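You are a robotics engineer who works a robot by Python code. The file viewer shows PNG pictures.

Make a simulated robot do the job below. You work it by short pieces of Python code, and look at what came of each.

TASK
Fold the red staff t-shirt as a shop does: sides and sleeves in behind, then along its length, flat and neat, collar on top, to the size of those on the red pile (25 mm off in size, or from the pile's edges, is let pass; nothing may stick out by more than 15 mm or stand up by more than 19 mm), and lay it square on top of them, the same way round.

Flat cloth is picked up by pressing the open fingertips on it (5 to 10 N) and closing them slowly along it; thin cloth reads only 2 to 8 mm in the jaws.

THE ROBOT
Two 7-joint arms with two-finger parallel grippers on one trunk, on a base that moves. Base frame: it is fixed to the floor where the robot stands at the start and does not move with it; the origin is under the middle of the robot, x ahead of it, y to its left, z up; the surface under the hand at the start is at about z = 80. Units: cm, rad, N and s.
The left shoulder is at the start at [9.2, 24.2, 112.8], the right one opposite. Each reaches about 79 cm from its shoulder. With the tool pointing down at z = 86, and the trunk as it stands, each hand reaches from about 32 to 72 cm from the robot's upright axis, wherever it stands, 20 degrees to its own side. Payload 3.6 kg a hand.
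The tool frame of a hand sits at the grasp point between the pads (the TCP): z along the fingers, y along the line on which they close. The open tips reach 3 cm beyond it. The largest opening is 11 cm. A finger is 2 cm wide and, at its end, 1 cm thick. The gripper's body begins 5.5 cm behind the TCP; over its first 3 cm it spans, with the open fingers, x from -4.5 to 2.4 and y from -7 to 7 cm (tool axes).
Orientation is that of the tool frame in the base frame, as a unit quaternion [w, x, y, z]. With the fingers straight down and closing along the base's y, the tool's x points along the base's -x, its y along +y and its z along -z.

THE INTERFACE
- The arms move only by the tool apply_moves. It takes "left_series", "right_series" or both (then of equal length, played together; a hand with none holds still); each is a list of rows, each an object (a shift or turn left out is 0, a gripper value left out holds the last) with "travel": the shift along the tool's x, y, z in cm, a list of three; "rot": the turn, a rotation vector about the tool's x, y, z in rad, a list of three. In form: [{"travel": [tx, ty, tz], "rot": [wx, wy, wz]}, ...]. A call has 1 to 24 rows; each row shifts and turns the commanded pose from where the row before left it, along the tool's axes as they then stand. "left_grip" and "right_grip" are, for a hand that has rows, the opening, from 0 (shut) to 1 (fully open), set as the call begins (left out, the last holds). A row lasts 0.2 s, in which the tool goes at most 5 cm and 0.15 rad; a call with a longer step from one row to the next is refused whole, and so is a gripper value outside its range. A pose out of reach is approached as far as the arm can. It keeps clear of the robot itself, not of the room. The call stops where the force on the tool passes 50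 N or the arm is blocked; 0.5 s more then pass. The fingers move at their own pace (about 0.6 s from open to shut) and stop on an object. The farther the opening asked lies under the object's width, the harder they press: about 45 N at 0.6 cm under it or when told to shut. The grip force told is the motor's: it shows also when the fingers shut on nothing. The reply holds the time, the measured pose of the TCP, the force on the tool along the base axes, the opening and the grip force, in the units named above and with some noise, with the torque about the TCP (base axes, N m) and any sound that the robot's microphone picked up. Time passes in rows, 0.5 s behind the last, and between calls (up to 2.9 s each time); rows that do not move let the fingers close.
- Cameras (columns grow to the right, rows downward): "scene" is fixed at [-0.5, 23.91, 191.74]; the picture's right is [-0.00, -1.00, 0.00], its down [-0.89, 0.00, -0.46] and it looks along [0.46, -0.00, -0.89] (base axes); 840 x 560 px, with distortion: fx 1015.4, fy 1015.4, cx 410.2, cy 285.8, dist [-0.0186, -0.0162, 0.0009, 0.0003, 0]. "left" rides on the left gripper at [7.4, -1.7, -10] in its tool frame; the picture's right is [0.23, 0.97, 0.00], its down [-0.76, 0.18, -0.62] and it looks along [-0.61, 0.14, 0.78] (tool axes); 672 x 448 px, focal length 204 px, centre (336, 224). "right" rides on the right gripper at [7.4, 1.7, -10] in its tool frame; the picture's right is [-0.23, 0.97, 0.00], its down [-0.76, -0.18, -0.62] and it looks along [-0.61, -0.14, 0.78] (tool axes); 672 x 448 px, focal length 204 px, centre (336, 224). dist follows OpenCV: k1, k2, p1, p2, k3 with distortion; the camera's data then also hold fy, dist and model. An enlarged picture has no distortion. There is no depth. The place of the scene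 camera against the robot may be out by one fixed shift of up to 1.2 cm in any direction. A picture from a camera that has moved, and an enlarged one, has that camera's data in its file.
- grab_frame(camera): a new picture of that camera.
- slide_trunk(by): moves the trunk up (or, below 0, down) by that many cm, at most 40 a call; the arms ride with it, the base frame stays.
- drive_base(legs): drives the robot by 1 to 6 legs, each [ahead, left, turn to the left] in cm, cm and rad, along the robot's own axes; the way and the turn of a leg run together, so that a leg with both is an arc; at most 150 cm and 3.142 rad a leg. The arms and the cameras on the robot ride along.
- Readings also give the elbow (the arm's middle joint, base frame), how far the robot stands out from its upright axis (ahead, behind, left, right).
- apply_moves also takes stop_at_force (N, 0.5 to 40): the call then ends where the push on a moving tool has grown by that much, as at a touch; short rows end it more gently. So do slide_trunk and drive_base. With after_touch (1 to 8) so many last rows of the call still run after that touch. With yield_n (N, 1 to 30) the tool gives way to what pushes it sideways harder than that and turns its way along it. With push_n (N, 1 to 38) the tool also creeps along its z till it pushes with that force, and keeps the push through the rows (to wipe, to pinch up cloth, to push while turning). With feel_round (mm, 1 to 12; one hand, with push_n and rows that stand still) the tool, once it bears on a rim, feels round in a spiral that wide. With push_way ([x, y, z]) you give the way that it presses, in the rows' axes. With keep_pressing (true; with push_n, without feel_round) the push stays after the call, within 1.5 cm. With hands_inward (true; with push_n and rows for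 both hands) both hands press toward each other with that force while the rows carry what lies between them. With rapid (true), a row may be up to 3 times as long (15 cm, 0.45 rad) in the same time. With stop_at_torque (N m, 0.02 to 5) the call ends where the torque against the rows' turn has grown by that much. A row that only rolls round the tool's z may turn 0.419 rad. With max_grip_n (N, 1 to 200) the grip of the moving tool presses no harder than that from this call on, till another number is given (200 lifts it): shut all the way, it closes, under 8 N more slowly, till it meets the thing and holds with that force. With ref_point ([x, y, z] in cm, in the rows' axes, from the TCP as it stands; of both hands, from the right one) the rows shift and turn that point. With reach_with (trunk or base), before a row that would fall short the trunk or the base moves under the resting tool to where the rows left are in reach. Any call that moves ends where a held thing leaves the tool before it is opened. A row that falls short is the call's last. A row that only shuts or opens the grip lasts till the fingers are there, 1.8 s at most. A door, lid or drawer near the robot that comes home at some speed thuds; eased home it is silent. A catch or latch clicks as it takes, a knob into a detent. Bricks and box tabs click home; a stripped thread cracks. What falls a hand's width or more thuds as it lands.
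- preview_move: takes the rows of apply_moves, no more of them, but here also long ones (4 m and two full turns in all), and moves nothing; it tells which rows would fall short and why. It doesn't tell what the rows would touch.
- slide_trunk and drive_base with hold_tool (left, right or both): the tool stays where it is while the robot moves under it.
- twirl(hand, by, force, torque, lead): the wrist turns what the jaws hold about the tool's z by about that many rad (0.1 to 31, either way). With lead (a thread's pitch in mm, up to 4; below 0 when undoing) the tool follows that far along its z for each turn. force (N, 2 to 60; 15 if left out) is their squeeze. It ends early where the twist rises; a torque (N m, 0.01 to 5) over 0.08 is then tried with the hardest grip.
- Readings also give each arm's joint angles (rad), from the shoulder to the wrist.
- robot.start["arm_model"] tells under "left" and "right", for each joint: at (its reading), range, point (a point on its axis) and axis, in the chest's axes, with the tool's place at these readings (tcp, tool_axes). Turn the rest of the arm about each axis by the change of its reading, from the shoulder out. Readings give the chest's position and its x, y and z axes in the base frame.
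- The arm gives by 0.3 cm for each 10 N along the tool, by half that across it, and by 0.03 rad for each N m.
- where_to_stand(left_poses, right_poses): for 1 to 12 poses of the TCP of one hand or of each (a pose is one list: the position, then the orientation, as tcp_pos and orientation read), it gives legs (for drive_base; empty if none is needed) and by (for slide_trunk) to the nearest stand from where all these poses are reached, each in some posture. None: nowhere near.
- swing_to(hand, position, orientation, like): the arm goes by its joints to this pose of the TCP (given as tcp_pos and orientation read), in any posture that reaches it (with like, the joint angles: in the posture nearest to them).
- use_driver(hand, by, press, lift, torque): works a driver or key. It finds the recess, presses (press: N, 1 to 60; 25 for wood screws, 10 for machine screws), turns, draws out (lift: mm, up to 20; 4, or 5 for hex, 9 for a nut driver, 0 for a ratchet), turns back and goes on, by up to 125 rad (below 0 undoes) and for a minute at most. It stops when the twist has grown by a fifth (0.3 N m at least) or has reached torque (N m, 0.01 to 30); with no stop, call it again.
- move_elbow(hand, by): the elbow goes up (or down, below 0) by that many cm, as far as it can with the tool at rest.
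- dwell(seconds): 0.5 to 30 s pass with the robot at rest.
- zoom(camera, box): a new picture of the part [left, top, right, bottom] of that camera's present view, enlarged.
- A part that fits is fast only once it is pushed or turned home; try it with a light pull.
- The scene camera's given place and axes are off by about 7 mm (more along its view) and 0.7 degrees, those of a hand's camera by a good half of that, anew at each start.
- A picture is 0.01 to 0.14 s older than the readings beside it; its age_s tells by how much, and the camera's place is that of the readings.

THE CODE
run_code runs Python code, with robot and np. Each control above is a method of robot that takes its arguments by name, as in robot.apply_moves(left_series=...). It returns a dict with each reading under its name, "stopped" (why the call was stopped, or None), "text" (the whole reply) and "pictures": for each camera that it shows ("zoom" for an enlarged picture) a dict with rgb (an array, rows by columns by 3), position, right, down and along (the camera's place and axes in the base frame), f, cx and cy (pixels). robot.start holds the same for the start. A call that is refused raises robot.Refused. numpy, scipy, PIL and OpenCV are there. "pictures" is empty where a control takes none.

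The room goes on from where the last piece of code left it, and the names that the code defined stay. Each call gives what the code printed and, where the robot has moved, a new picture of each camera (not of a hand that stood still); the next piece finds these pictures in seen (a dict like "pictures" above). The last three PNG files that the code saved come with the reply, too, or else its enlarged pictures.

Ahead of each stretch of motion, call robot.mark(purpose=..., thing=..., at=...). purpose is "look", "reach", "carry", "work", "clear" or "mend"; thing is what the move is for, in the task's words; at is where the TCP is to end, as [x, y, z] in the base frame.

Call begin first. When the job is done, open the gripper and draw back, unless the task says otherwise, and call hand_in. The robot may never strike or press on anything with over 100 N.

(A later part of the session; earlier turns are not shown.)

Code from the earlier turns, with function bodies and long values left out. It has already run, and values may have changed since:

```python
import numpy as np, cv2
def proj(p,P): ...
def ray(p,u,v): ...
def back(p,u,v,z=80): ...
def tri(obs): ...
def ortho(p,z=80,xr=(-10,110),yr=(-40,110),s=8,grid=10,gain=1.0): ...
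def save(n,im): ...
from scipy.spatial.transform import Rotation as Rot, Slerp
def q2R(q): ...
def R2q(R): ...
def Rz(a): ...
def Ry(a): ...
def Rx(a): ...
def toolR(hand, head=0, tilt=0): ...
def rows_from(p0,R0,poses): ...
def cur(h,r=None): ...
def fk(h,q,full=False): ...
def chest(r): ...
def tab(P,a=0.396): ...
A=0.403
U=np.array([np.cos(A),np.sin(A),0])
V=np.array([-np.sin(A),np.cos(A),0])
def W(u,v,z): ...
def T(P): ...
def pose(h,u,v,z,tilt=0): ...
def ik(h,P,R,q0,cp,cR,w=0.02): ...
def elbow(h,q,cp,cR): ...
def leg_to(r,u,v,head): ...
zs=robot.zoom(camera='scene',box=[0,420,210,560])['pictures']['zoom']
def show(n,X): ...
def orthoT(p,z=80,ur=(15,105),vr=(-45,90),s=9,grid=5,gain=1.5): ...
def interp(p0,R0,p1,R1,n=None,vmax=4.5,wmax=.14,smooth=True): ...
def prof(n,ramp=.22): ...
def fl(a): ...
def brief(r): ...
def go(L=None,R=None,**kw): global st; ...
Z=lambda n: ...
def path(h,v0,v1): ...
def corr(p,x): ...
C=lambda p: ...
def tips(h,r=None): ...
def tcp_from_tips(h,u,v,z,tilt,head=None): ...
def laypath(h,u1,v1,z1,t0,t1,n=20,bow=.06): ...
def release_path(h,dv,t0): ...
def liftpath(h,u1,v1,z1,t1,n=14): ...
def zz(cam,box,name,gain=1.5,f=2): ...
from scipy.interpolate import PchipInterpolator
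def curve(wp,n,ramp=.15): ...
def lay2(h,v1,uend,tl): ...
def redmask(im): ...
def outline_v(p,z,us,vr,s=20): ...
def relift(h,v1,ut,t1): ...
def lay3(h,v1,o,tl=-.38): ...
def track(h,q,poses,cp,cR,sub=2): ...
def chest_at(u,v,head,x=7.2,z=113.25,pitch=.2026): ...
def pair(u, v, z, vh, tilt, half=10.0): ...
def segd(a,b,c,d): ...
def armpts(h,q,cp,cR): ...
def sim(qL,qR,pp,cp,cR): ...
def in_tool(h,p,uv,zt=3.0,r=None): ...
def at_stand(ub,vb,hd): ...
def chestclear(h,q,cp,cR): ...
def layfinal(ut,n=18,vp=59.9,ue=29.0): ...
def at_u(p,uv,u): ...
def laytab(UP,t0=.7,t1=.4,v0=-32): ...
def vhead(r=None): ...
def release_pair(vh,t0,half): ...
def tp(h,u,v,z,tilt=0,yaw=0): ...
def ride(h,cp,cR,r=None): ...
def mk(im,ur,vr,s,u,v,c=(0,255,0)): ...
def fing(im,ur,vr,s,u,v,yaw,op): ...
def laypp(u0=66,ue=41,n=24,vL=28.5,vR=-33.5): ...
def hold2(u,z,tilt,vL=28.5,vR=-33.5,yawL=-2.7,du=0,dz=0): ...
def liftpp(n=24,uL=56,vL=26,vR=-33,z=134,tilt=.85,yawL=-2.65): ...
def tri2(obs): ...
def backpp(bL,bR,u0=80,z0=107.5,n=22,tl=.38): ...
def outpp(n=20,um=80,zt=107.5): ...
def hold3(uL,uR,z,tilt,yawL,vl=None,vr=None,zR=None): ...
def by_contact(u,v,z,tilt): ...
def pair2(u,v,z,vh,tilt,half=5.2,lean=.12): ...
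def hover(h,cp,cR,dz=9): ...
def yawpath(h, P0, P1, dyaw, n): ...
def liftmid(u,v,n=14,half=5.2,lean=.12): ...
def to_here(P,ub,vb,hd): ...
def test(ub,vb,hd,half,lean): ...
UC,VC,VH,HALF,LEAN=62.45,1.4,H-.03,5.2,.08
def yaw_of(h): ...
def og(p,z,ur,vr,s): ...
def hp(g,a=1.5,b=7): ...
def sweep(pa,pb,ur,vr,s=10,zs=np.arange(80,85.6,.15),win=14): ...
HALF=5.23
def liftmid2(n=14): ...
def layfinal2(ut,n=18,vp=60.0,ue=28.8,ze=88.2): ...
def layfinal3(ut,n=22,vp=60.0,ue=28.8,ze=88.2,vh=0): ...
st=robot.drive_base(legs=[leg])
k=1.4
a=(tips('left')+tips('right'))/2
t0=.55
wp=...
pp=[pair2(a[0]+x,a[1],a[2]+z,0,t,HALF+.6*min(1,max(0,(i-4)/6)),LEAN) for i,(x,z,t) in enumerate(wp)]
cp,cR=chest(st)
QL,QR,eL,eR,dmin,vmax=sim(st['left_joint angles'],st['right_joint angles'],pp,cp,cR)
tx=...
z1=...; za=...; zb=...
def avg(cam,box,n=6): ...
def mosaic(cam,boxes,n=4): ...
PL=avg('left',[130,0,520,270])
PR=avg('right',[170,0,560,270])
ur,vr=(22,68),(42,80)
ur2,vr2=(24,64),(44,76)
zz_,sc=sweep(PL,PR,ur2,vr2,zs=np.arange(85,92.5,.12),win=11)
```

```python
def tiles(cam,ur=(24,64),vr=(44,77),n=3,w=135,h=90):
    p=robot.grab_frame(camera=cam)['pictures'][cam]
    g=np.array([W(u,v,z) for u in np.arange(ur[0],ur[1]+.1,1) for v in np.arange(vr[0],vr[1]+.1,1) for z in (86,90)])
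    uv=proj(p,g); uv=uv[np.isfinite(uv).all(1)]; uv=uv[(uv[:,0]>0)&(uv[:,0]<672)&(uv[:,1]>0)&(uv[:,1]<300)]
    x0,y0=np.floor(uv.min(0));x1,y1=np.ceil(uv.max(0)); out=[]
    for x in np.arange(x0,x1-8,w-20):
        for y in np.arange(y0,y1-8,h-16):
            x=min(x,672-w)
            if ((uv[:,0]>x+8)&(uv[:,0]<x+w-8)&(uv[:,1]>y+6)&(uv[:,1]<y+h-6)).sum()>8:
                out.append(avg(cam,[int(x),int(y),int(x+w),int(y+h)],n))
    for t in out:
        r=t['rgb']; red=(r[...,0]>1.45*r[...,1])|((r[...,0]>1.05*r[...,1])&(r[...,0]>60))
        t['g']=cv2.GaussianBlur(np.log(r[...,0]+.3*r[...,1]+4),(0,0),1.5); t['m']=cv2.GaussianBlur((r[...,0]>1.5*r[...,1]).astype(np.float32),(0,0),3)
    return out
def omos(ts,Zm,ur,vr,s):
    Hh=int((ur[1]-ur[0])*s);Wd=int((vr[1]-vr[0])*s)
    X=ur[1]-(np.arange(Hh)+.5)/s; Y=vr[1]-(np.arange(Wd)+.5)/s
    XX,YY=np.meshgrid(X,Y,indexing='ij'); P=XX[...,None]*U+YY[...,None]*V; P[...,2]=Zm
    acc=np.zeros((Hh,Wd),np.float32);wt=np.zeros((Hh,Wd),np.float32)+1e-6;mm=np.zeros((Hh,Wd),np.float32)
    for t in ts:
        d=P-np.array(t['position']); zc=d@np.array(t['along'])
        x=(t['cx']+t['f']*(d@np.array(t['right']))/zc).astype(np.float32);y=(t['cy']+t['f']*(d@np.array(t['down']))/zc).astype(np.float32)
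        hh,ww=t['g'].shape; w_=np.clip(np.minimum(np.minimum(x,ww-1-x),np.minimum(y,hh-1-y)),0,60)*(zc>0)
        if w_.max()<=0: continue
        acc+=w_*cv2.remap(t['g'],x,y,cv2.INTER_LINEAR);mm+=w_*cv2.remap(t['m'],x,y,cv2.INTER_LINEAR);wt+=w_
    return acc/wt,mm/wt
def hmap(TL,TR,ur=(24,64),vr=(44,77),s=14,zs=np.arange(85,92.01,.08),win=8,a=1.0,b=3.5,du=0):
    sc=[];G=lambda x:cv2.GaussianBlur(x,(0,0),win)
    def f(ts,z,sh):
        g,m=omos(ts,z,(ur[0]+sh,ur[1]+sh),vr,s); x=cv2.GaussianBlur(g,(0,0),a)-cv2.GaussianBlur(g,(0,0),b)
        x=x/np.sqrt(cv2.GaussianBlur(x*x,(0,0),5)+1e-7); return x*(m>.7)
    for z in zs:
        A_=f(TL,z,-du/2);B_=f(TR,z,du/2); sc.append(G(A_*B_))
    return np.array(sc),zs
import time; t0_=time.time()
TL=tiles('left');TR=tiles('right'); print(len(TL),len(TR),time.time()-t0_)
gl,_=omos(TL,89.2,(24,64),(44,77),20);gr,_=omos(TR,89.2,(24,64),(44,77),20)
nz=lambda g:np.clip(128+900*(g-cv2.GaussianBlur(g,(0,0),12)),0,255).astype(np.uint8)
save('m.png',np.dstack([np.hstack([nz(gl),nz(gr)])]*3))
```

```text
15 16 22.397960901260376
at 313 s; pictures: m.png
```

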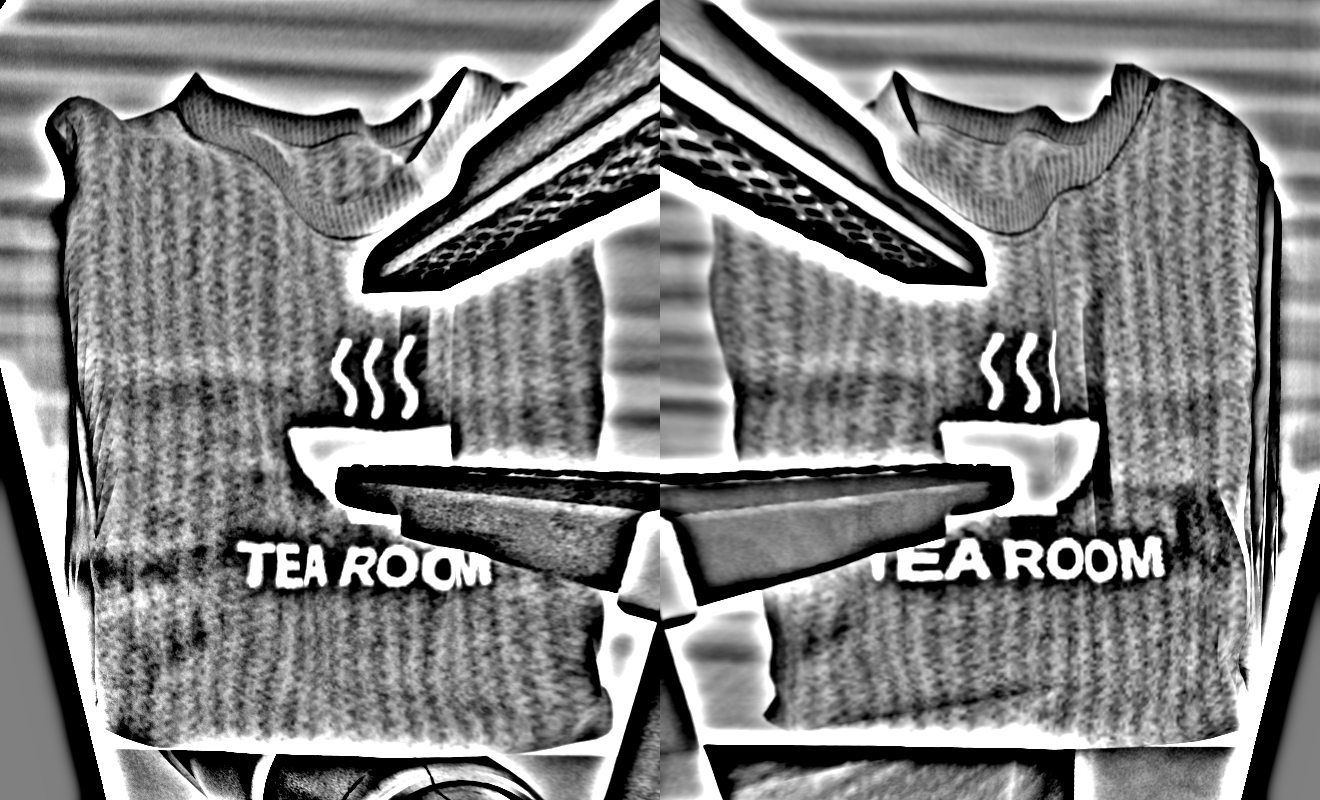

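```python
def hmap(TL,TR,ur=(24,64),vr=(44,77),s=16,zs=np.arange(85,92.01,.08),win=9,du=.3):
    sc=[];G=lambda x:cv2.GaussianBlur(x,(0,0),win)
    def f(ts,z,sh):
        g,m=omos(ts,z,(ur[0]+sh,ur[1]+sh),vr,s); x=cv2.GaussianBlur(g,(0,0),1.2)
        x=x-cv2.GaussianBlur(x,(0,0),sigmaX=.5,sigmaY=5); x=x-cv2.GaussianBlur(x,(0,0),sigmaX=8,sigmaY=.5)
        x=x/np.sqrt(cv2.GaussianBlur(x*x,(0,0),5)+1e-7); return x*(m>.7)
    for z in zs:
        sc.append(G(f(TL,z,-du/2)*f(TR,z,du/2))[::4,::4])
    return np.array(sc),zs
def sgm(sc,p1=.03,p2=.5):
    c=-sc.transpose(1,2,0); tot=np.zeros_like(c); n=c.shape[2]; D=np.minimum(p1*np.abs(np.arange(n)[:,None]-np.arange(n)),p2)
    for ax in (0,1):
        cc=c if ax==0 else c.transpose(1,0,2)
        for rng in (range(cc.shape[0]),range(cc.shape[0]-1,-1,-1)):
            L=np.zeros_like(cc);prev=None
            for i in rng:
                L[i]=cc[i] if prev is None else cc[i]+(prev[:,None,:]+D).min(2)-prev.min(1,keepdims=True); prev=L[i]
            tot+=L if ax==0 else L.transpose(1,0,2)
    return tot.argmin(2)
def showmap(sc,zs,name,ur=(24,64),vr=(44,77),th=.3,step=1.5):
    k=sgm(sc); Zm=zs[k]; q=np.take_along_axis(sc,k[None],0)[0]
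    im=cv2.applyColorMap(np.clip((Zm-86.5)/5*255,0,255).astype(np.uint8),cv2.COLORMAP_JET)[...,::-1].copy(); im[q<th]=40
    im=cv2.resize(im,None,fx=5,fy=5,interpolation=cv2.INTER_NEAREST)
    for u in range(ur[0]+2,ur[1],4): cv2.putText(im,str(u),(0,int((ur[1]-u)*20)+4),0,.45,(255,255,255),1)
    for v in range(vr[0]+2,vr[1],4): cv2.putText(im,str(v),(int((vr[1]-v)*20)-8,14),0,.45,(255,255,255),1)
    save(name,im)
    vs=np.arange(73,46,-step)
    print('    ',' '.join('%4.1f'%v for v in vs))
    for u in range(60,25,-2):
        print(u,' ',' '.join(('%4.1f'%Zm[int((ur[1]-u)*4),int((vr[1]-v)*4)] if q[int((ur[1]-u)*4),int((vr[1]-v)*4)]>th else '   .') for v in vs))
    ok=q>th; print('median',np.median(Zm[ok]),'p10',np.percentile(Zm[ok],10),'p99',np.percentile(Zm[ok],99),ok.sum()/16)
    return Zm,q
best=None
for du in (.2,.35):
    sc,zs=hmap(TL,TR,du=du); m=np.mean(sc.max(0)[20:140,20:110]); print(du,m)
    if best is None or m>best[0]: best=(m,sc,du)
Zm,q=showmap(best[1],zs,'h.png')
```

```text
Traceback (most recent call last):
  File "code132", line 35, in <module>
    sc,zs=hmap(TL,TR,du=du); m=np.mean(sc.max(0)[20:140,20:110]); print(du,m)
          ~~~~^^^^^^^^^^^^^
  File "code132", line 8, in hmap
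    sc.append(G(f(TL,z,-du/2)*f(TR,z,du/2))[::4,::4])
                ~~~~~~~~~~~~~^~~~~~~~~~~~~
ValueError: operands could not be broadcast together with shapes (640,528) (639,528)
at 313 s; pictures: none, as the robot has not moved
```

```python
def omos(ts,Zm,ur,vr,s):
    Hh=int(round((ur[1]-ur[0])*s));Wd=int(round((vr[1]-vr[0])*s))
    X=ur[1]-(np.arange(Hh)+.5)/s; Y=vr[1]-(np.arange(Wd)+.5)/s
    XX,YY=np.meshgrid(X,Y,indexing='ij'); P=(XX[...,None]*U+YY[...,None]*V).astype(np.float32); P[...,2]=Zm
    acc=np.zeros((Hh,Wd),np.float32);wt=np.zeros((Hh,Wd),np.float32)+1e-6;mm=np.zeros((Hh,Wd),np.float32)
    for t in ts:
        M=np.array([t['right'],t['down'],t['along']],np.float32); d=(P-np.array(t['position'],np.float32))@M.T; zc=d[...,2]
        x=(t['cx']+t['f']*d[...,0]/zc).astype(np.float32);y=(t['cy']+t['f']*d[...,1]/zc).astype(np.float32)
        hh,ww=t['g'].shape; w_=np.clip(np.minimum(np.minimum(x,ww-1-x),np.minimum(y,hh-1-y)),0,60)*(zc>0)
        if w_.max()<=0: continue
        acc+=w_*cv2.remap(t['g'].astype(np.float32),x,y,cv2.INTER_LINEAR);mm+=w_*cv2.remap(t['m'],x,y,cv2.INTER_LINEAR);wt+=w_
    return acc/wt,mm/wt
t0_=time.time()
sc,zs=hmap(TL,TR,du=.28); print(time.time()-t0_)
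Zm,q=showmap(sc,zs,'h.png')
```

```text
19.469902992248535
     73.0 71.5 70.0 68.5 67.0 65.5 64.0 62.5 61.0 59.5 58.0 56.5 55.0 53.5 52.0 50.5 49.0 47.5
60      .    .    .    .    .    .    .    .    .    .    .    .    .    .    .    .    .    .
58      .    .    .    .    .    .    . 85.0 88.0    .    .    . 87.2    .    .    .    .    .
56      .    .    .    .    .    .    .    . 88.3    . 89.2    .    .    .    .    .    .    .
54      .    .    .    .    .    .    .    . 85.2    .    .    .    .    .    .    .    .    .
52      .    .    .    .    .    .    .    . 89.2 89.1    .    .    .    .    .    .    .    .
50      .    . 88.0    .    .    .    .    . 86.0 87.6    .    .    . 86.6    . 89.6 89.6 86.8
48      . 90.3 89.8 89.5 89.5 89.5    . 89.9 89.6 89.5 89.5    .    . 88.8 89.0 89.3 89.8    .
46      . 90.3 89.9    .    . 85.6 89.6 89.8 89.6 90.7 89.4    .    . 88.8 88.9 89.1 87.9    .
44      .    . 90.1 90.2 90.4 90.4 89.6 89.6 89.7    .    .    .    . 88.8 88.8 89.0 86.6    .
42      . 90.4 90.2 90.2    . 90.7    .    .    .    .    .    .    . 88.8 88.8 88.8    .    .
40      .    .    .    .    .    .    .    .    .    .    .    .    .    .    .    .    .    .
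38      .    .    .    .    .    .    .    .    .    .    .    .    .    .    .    .    .    .
36      .    .    .    .    .    .    .    .    .    . 88.8 88.8 87.5    .    .    .    .    .
34      .    . 89.9 89.8 89.7    . 90.5 86.0    . 88.9 88.8    .    .    .    . 88.1 86.8    .
32      . 85.6 88.6 90.0 90.0 85.2 90.4    .    . 88.9 88.8 88.8    . 89.6 88.1 86.4    .    .
30      .    .    . 90.0    . 89.4 85.4 85.7    . 88.8 91.2    .    . 87.3 87.4 86.5    .    .
28      .    .    . 90.0 85.3 89.5 89.5 91.0 89.2 89.1 87.1    .    . 86.4 85.3 90.2    .    .
26      .    .    .    .    .    . 86.1    .    . 85.0    .    .    . 86.0    .    .    .    .
median 89.31999999999991 p10 86.03999999999998 p99 91.28479999999982 326.4375
at 313 s; pictures: h.png
```

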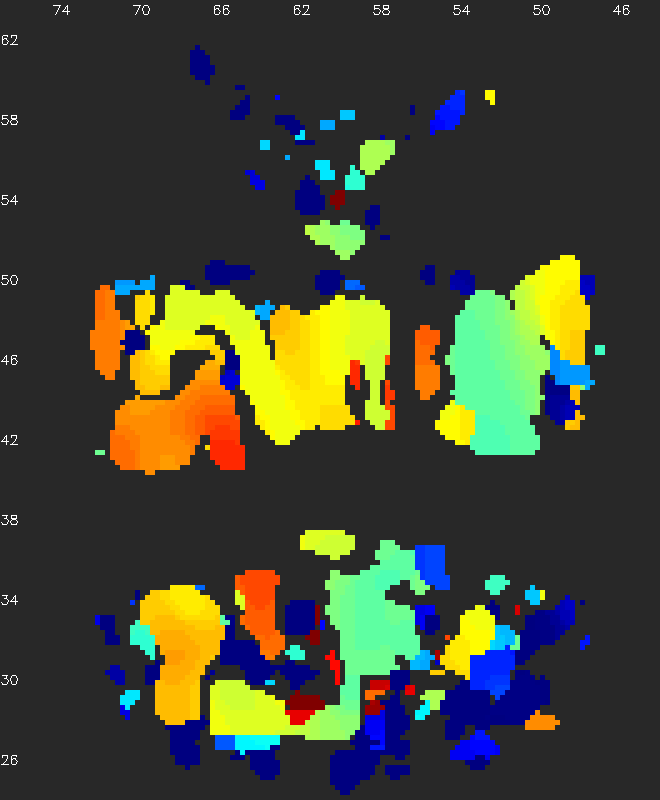

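```python
def fp(h,u,v,z,tilt=0,lean=.08,vh=0):
    R=toolR(h,A+vh,tilt)@Ry(-lean); return (W(u,v,z)-3*R[:,2],R)
PLs=fp('left',38,66.3,91.3);PRs=fp('right',46.5,55.8,91.3)
Lp=interp(*cur('left'),*PLs,n=6);Rp=interp(*cur('right'),*PRs,n=6)
Ld=[fp('left',38,66.3,z) for z in np.arange(90.5,85.9,-.75)];Rd=[fp('right',46.5,55.8,z) for z in np.arange(90.5,85.9,-.75)]
cp,cR=chest(st)
QL,QR,eL,eR,dmin,vmax=sim(st['left_joint angles'],st['right_joint angles'],list(zip(Lp+Ld,Rp+Rd)),cp,cR); print(eL,eR,dmin,vmax,np.round(QR[-1],2))
tx=robot.preview_move(left_series=rows_from(*cur('left'),Lp+Ld),right_series=rows_from(*cur('right'),Rp+Rd))['text']; print(tx[:400])
if tx.startswith('every') and vmax<90.3:
    robot.mark(purpose='work',thing='red staff t-shirt (pat it flat)',at=[float(x) for x in fp('left',38,66.3,87)[0]])
    go(L=Lp,R=Rp,left_grip=8/11,right_grip=8/11)
    go(L=Ld,R=Rd,stop_at_force=3)
    print(tips('left'),tips('right'))
    za=zz('left',[60,0,660,400],'za.png',2.8,1.4)
    zb=zz('right',[12,0,612,400],'zb.png',1.9,1.4)
```

```text
0.00952296868819522 0.012155882451857612 15.209817383773553 85.73358224446602 [ 1.06 -0.17 -1.28  0.89  1.42 -1.69  0.24]
every row is in reach
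left uvz [38.02 66.58 94.29] zaxis [-0.    -0.079 -0.997] xaxis [ 0.001  0.997 -0.079] F [ 0.1  0.5 -0.3] w 8.0 g 0.1 q [ 1.34  0.82 -1.64  1.8   1.79 -1.52 -0.42]
right uvz [46.44 55.54 94.27] zaxis [-0.002  0.08  -0.997] xaxis [ 0.    -0.997 -0.08 ] F [-0.2  0.4 -0.1] w 8.0 g 0.1 q [ 1.13 -0.12 -1.26  1.05  1.55 -1.85  0.39]
t 314.7 stopped None chest [  5.6  34.4 128.4] base [-10.42, 32.04, 0.709]
["left joints allow a turn about the tool's z of: [2.618, -3.491]", "right joints allow a turn about the tool's z of: [2.618, -3.316]"]
left uvz [38.04 66.5  90.51] zaxis [ 0.001 -0.078 -0.997] xaxis [ 0.001  0.997 -0.078] F [-0.3  0.5  2.4] w 8.0 g 0.0 q [ 1.27  0.78 -1.68  1.73  1.71 -1.43 -0.47]
right uvz [46.55 55.57 90.39] zaxis [ 0.001  0.082 -0.997] xaxis [-0.003 -0.997 -0.082] F [0.1 0.4 1.2] w 8.0 g 0.1 q [ 1.08 -0.15 -1.28  0.94  1.45 -1.73  0.28]
t 317.2 stopped stopped in row 7 (left hand): the force on the tool changed by as much as was asked; the commanded pose now lies on the row's line, as far along as the tool got chest [  5.5  34.3 128.4] base [-10.42, 32.04, 0.709]
["left joints allow a turn about the tool's z of: [2.443, -3.491]", "right joints allow a turn about the tool's z of: [2.793, -3.142]", "stopped in row 7 (left hand): the force on the tool changed by as much as was asked; the commanded pose now lies on the row's line, as far along as the tool got"]
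[38.04107812 66.26540765 87.51918901] [46.55376704 55.81116386 87.40010719]
at 317 s; pictures: scene, right, left, za.png, zb.png
```

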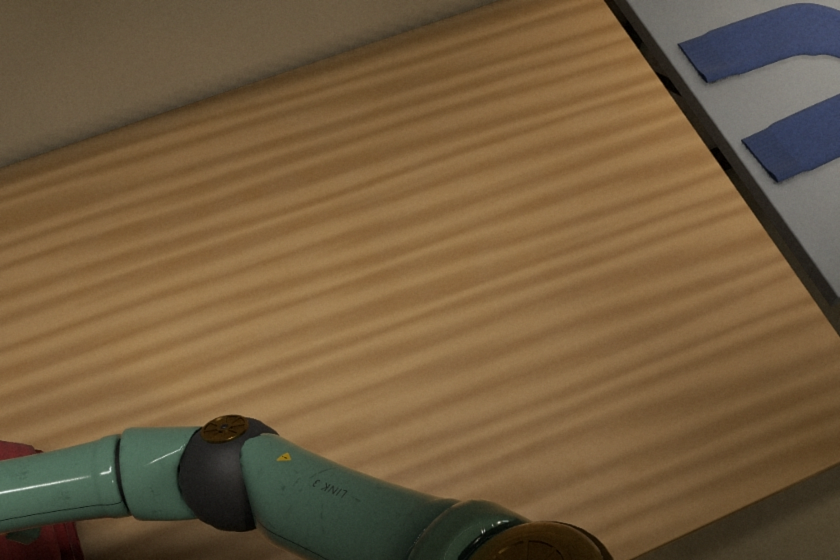

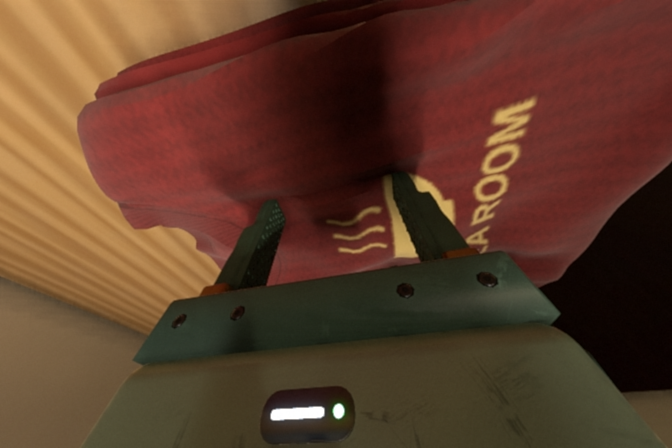

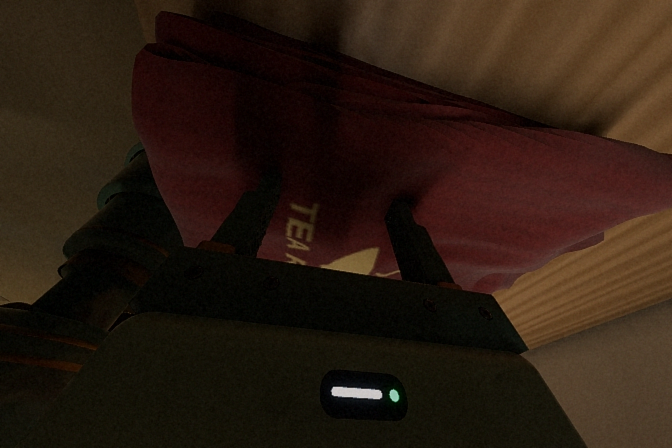

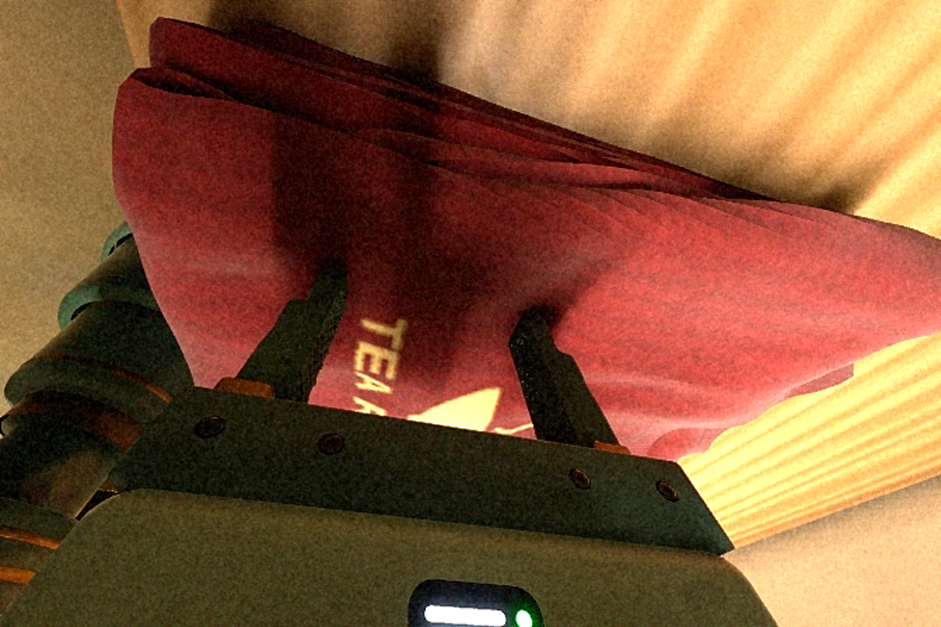

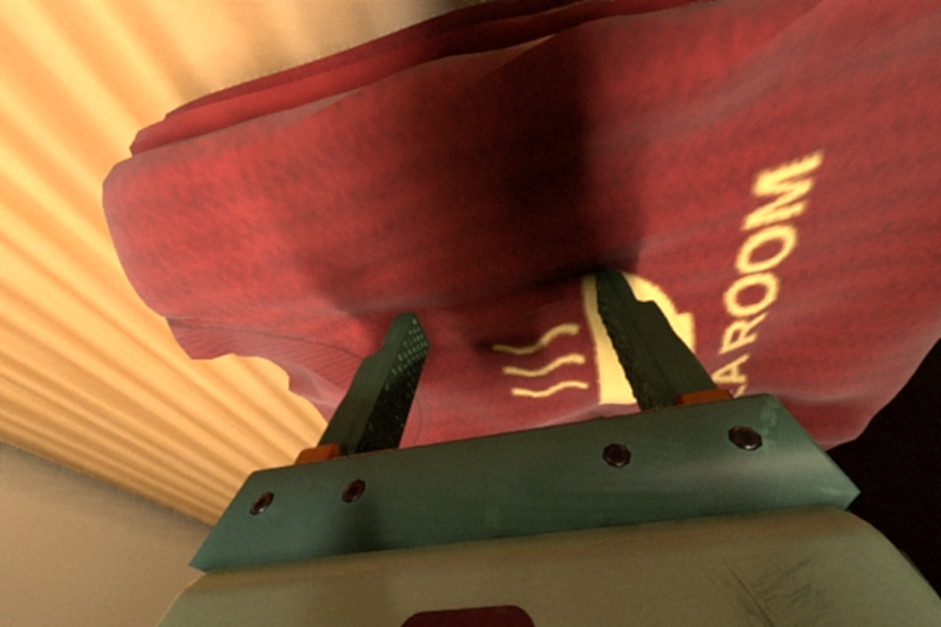

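```python
aL=tips('left');aR=tips('right')
wl=[(aL[0],aL[1],aL[2],0),(aL[0],aL[1],91,0),(41,66.2,97,.08),(44,66,99.5,.15)]
wr=[(aR[0],aR[1],aR[2],0),(aR[0],aR[1],91,0),(45.5,54.8,97,.08),(44,54,99.5,.15)]
t=np.array([0,.27,.75,1]);s=prof(7,.25)
Lp=[fp('left',*w) for w in PchipInterpolator(t,np.array(wl))(s)];Rp=[fp('right',*w) for w in PchipInterpolator(t,np.array(wr))(s)]
robot.mark(purpose='clear',thing='red staff t-shirt',at=[float(x) for x in Lp[-1][0]])
go(L=Lp,R=Rp)
TL=tiles('left');TR=tiles('right')
PL=avg('left',[90,0,540,300],4); PR=avg('right',[140,0,590,300],4)
ur,vr=(22,68),(42,80)
save('ol.png',orthoT(PL,88.3,ur,vr,20,grid=2,gain=3.0));save('or.png',orthoT(PR,88.3,ur,vr,20,grid=2,gain=2.0))
sc,zs=hmap(TL,TR,du=.28,win=11); Zm,q=showmap(sc,zs,'h.png')
```

```text
left uvz [ 43.49  66.21 102.29] zaxis [ 0.144 -0.078 -0.987] xaxis [ 0.014  0.997 -0.076] F [ 0.3  0.9 -0.2] w 8.0 g 0.0 q [ 1.48  0.78 -1.58  1.79  1.86 -1.56 -0.4 ]
right uvz [ 43.55  53.85 102.44] zaxis [ 0.149  0.075 -0.986] xaxis [ 0.014 -0.997 -0.074] F [-0.1  0.5 -0.2] w 8.0 g 0.1 q [ 1.24 -0.02 -1.31  1.46  1.7  -2.11  0.8 ]
t 319.6 stopped None chest [  5.6  34.4 128.4] base [-10.42, 32.04, 0.709]
["left joints allow a turn about the tool's z of: [2.618, -3.491]", "right joints allow a turn about the tool's z of: [2.269, -3.84]"]
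     73.0 71.5 70.0 68.5 67.0 65.5 64.0 62.5 61.0 59.5 58.0 56.5 55.0 53.5 52.0 50.5 49.0 47.5
60      .    .    .    .    .    .    .    .    .    .    .    .    .    .    .    .    .    .
58      .    .    .    .    .    .    .    .    .    .    .    .    .    .    .    .    .    .
56      .    .    . 87.2    .    .    .    .    .    .    .    .    .    . 89.7 89.7 89.7    .
54      . 85.7 90.0 90.0 90.1 90.2 86.5    .    .    .    . 89.6 86.8 89.4 89.7 89.6 89.6    .
52      . 86.8    . 89.6 89.9 90.0 90.1    . 89.1 89.2 89.6 89.6 86.8 86.8 89.6 89.6 89.5    .
50      . 90.3    . 89.4 89.4 89.5    .    . 89.3 89.4 89.5 89.5 85.0 86.8 89.2 89.5 85.3    .
48      . 90.2 89.6 89.2 89.3 89.4 89.4 90.0 89.5 89.5 89.5 91.8    . 88.9 89.0    . 85.2 85.3
46      . 90.1 89.3 89.3 89.6 89.5 89.4 89.9    . 89.4 89.4    .    . 88.9 88.9    .    .    .
44      .    . 89.3 89.2 88.6 89.6 89.4    .    .    . 89.5 89.5    .    .    .    .    .    .
42      .    .    . 89.2 89.0 88.6 89.6    .    .    .    .    .    .    .    .    .    .    .
40      .    . 89.8 89.6 89.4    . 89.8    .    .    .    .    .    . 90.5 87.2    . 86.7    .
38      .    .    . 89.6    .    .    .    .    .    .    .    .    .    .    .    .    .    .
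36      .    .    .    .    .    .    .    .    .    .    .    .    .    .    .    .    .    .
34      .    .    .    .    .    .    .    . 88.9 88.8    .    .    .    .    .    .    .    .
32      .    .    .    .    .    .    .    .    .    .    .    .    .    .    .    .    .    .
30      .    .    . 89.9    . 89.4    .    . 86.4    .    .    .    . 86.0 86.0    .    .    .
28      .    .    .    . 85.2 89.5    .    . 85.0    . 87.0    . 86.1 86.2    .    .    .    .
26      .    .    .    .    .    .    .    .    .    .    .    .    . 85.8    .    .    .    .
median 89.4799999999999 p10 86.03999999999998 p99 90.75999999999988 313.0
at 320 s; pictures: scene, right, left, ol.png, or.png, h.png
```

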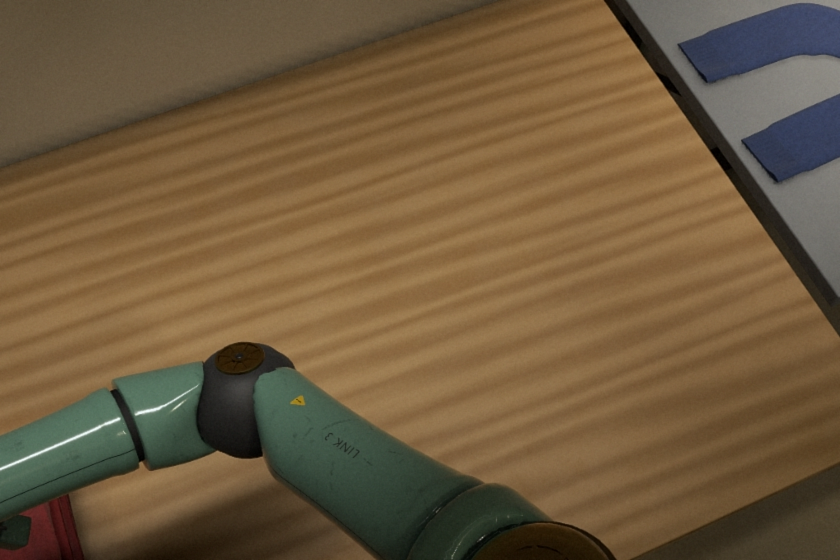

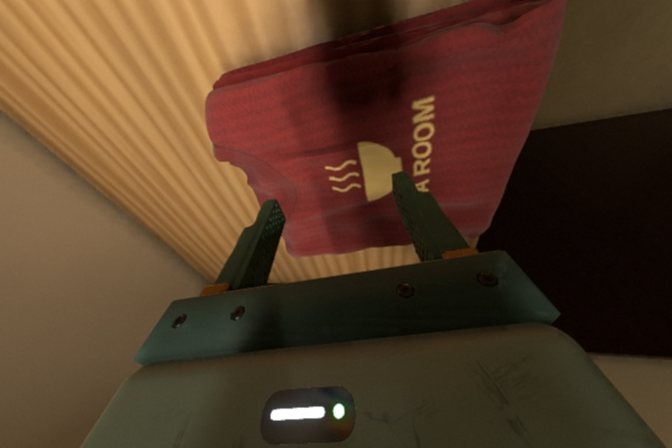

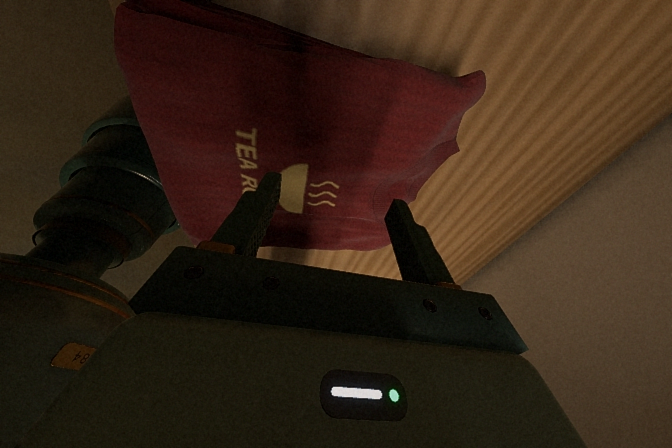

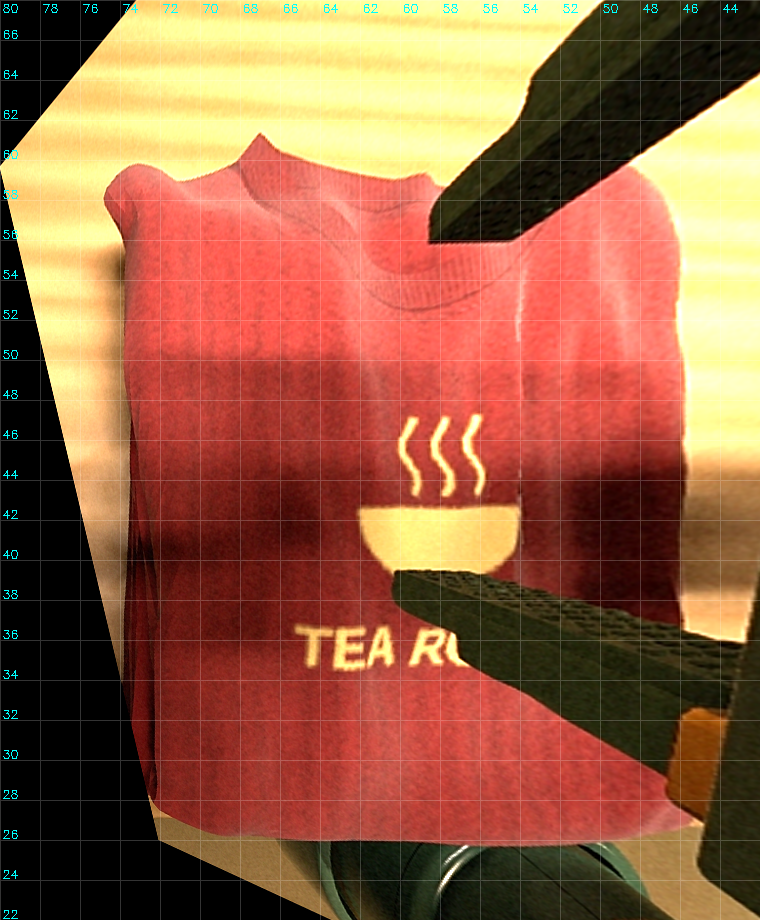

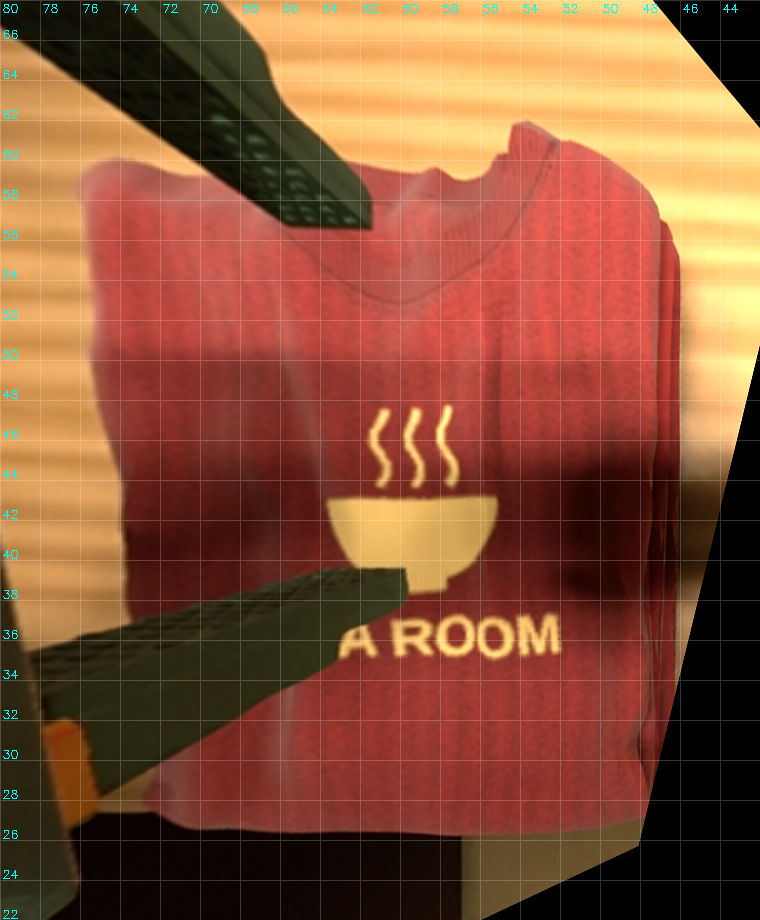

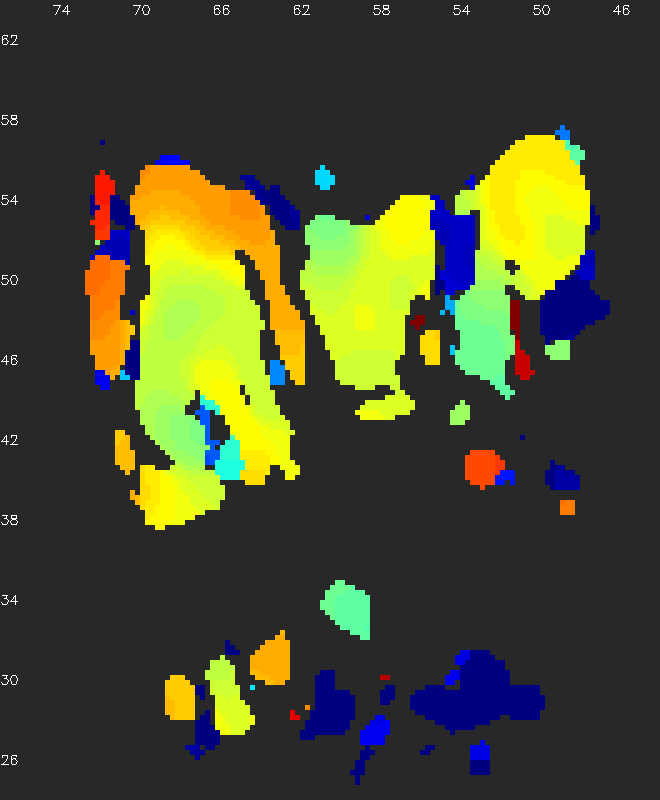

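```python
a1=avg('left',[370,30,510,170],4); save('a1.png',cv2.resize(np.clip(a1['rgb']*2.6,0,255).astype(np.uint8),None,fx=1.5,fy=1.5))
a2=avg('right',[190,60,330,270],4); save('a2.png',cv2.resize(np.clip(a2['rgb']*1.9,0,255).astype(np.uint8),None,fx=1.6,fy=1.6))
a3=avg('right',[380,0,590,140],4); save('a3.png',cv2.resize(np.clip(a3['rgb']*2.2,0,255).astype(np.uint8),None,fx=1.4,fy=1.4))
```

```text
at 320 s; pictures: a1.png, a2.png, a3.png
```

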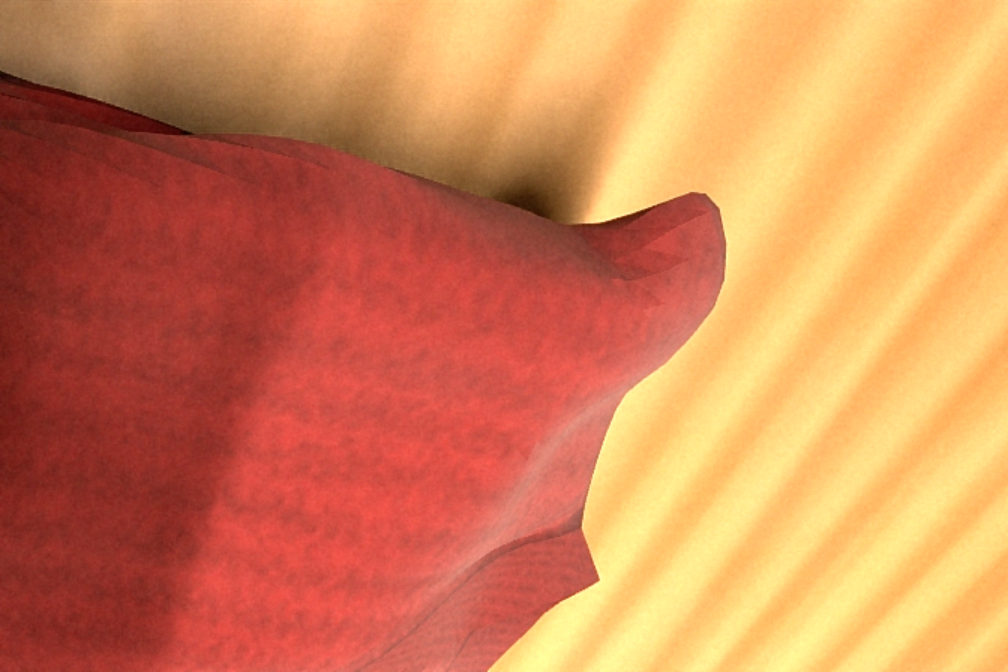

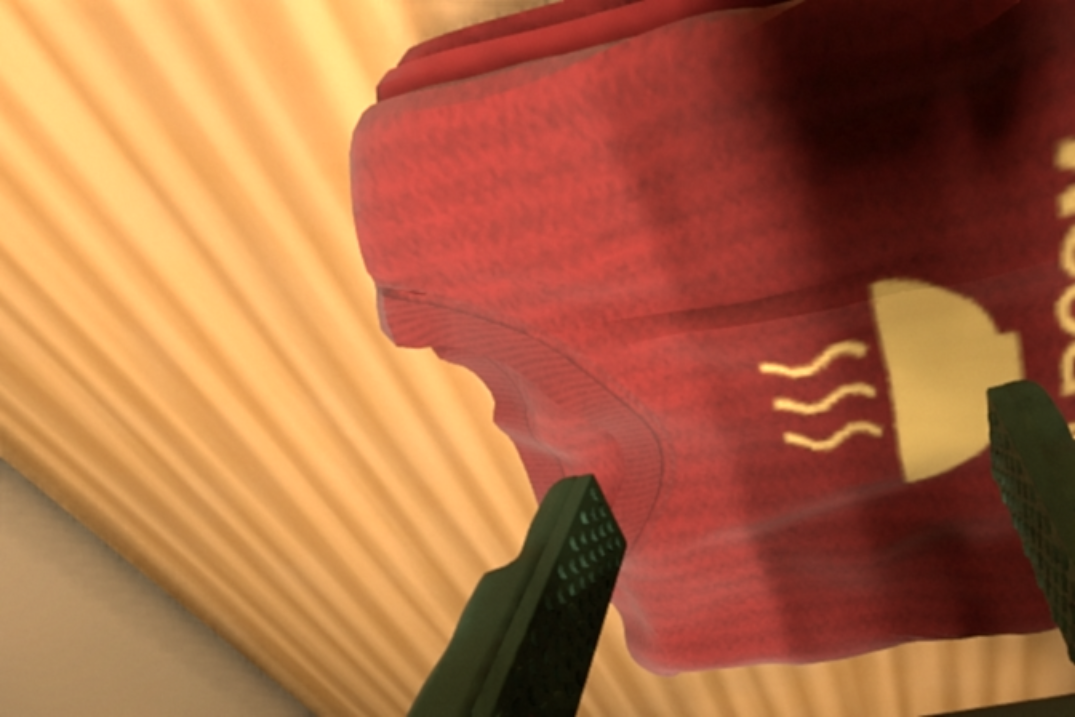

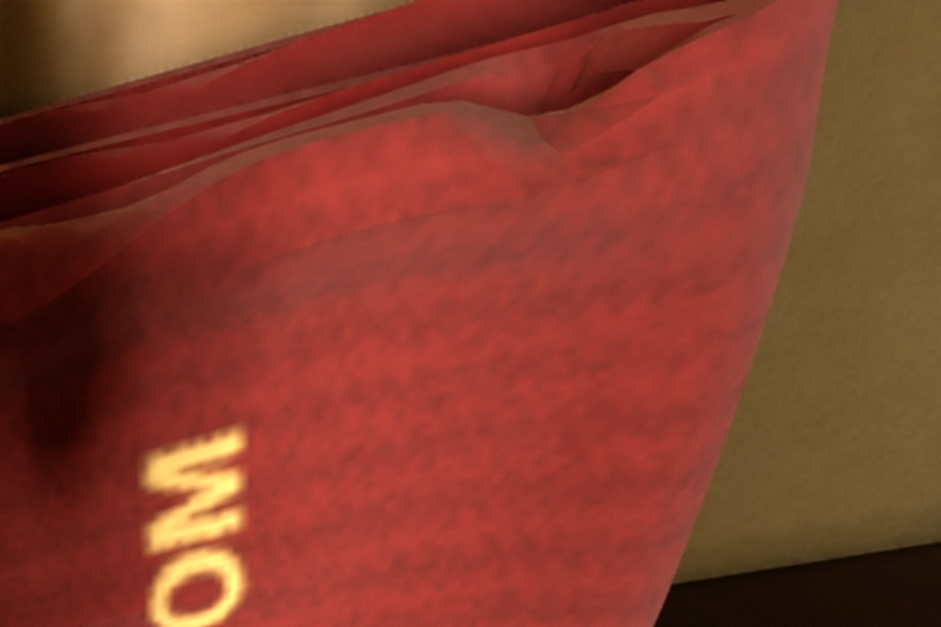

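```python
def hop(h,u,v,n,zt=92.6,z1=91.0,lean=.05):
    a=tips(h); p0,R0=cur(h); R1=fp(h,u,v,z1,0,lean)[1]; rv=Rot.from_matrix(R0.T@R1).as_rotvec(); out=[]
    if a[2]>zt: wp=np.array([a,(u+.15*(a[0]-u),v+.15*(a[1]-v),z1+.35*(a[2]-z1)),(u,v,z1)]); t=np.array([0,.72,1])
    else: wp=np.array([a,(a[0],a[1],90.6),((a[0]+u)/2,(a[1]+v)/2,zt),(u,v,z1)]); t=np.array([0,.3,.65,1])
    ss=prof(n,.25)
    for s,w in zip(ss,PchipInterpolator(t,wp)(ss)):
        R=R0@Rot.from_rotvec(rv*s).as_matrix(); out.append((W(*w)-3*R[:,2],R))
    return out
def pat(Lt,Rt,n=7,dvL=0,dvR=0,f=3):
    Lp=hop('left',*Lt,n);Rp=hop('right',*Rt,n); zs_=np.arange(90.3,86.0,-.7)
    fr=lambda z:np.clip((90-z)/2.5,0,1)
    Ld=[fp('left',Lt[0],Lt[1]+dvL*fr(z),z,0,.05) for z in zs_];Rd=[fp('right',Rt[0],Rt[1]+dvR*fr(z),z,0,.05) for z in zs_]
    cp,cR=chest(st)
    QL,QR,eL,eR,dmin,vmax=sim(st['left_joint angles'],st['right_joint angles'],list(zip(Lp+Ld,Rp+Rd)),cp,cR); print(round(eL,2),round(eR,2),round(dmin,1),round(vmax,1))
    tx=robot.preview_move(left_series=rows_from(*cur('left'),Lp+Ld),right_series=rows_from(*cur('right'),Rp+Rd))['text']; print(tx[:300])
    if not(tx.startswith('every') and vmax<90.3): return False
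    robot.mark(purpose='work',thing='red staff t-shirt (pat it flat)',at=[float(x) for x in fp('left',*Lt,87.5)[0]])
    go(L=Lp,R=Rp); go(L=Ld,R=Rd,stop_at_force=f); print(tips('left'),tips('right')); return True
ok=pat((49.2,70.8),(50,50.6),dvR=-.6)
za=zz('left',[60,0,660,400],'za.png',2.8,1.4)
zb=zz('right',[12,0,612,400],'zb.png',1.9,1.4)
```

```text
0.01 0.01 15.9 83.9
every row is in reach
left uvz [49.18 70.96 94.07] zaxis [ 0.008 -0.055 -0.998] xaxis [ 0.     0.998 -0.055] F [ 0.2  0.6 -0.2] w 8.0 g 0.2 q [ 1.35  0.55 -1.57  1.19  1.9  -1.57 -0.76]
right uvz [50.02 50.49 94.01] zaxis [ 0.004  0.053 -0.999] xaxis [-0.004 -0.999 -0.053] F [-0.5  0.4  0.3] w 8.0 g 0.1 q [ 1.12  0.02 -1.23  1.13  1.58 -1.9   0.36]
t 321.6 stopped None chest [  5.6  34.4 128.4] base [-10.42, 32.04, 0.709]
["left joints allow a turn about the tool's z of: [2.269, -4.014]", "right joints allow a turn about the tool's z of: [2.618, -3.316]"]
left uvz [49.24 70.95 90.61] zaxis [ 0.001 -0.052 -0.999] xaxis [-0.     0.999 -0.052] F [0.  0.5 2. ] w 8.0 g 0.0 q [ 1.29  0.5  -1.56  1.1   1.85 -1.51 -0.82]
right uvz [49.87 49.84 90.44] zaxis [ 0.003  0.05  -0.999] xaxis [ 0.006 -0.999 -0.05 ] F [ 0.1 -0.3  0.2] w 8.0 g 0.2 q [ 1.06  0.01 -1.24  1.08  1.49 -1.81  0.27]
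t 324.0 stopped stopped in row 7 (left hand): the force on the tool changed by as much as was asked; the commanded pose now lies on the row's line, as far along as the tool got chest [  5.5  34.3 128.4] base [-10.42, 32.04, 0.709]
["left joints allow a turn about the tool's z of: [2.094, -4.189]", "right joints allow a turn about the tool's z of: [2.793, -3.142]", "stopped in row 7 (left hand): the force on the tool changed by as much as was asked; the commanded pose now lies on the row's line, as far along as the tool got"]
[49.24371306 70.7963997  87.61408067] [49.88165045 49.99346233 87.44374655]
at 324 s; pictures: scene, right, left, za.png, zb.png
```

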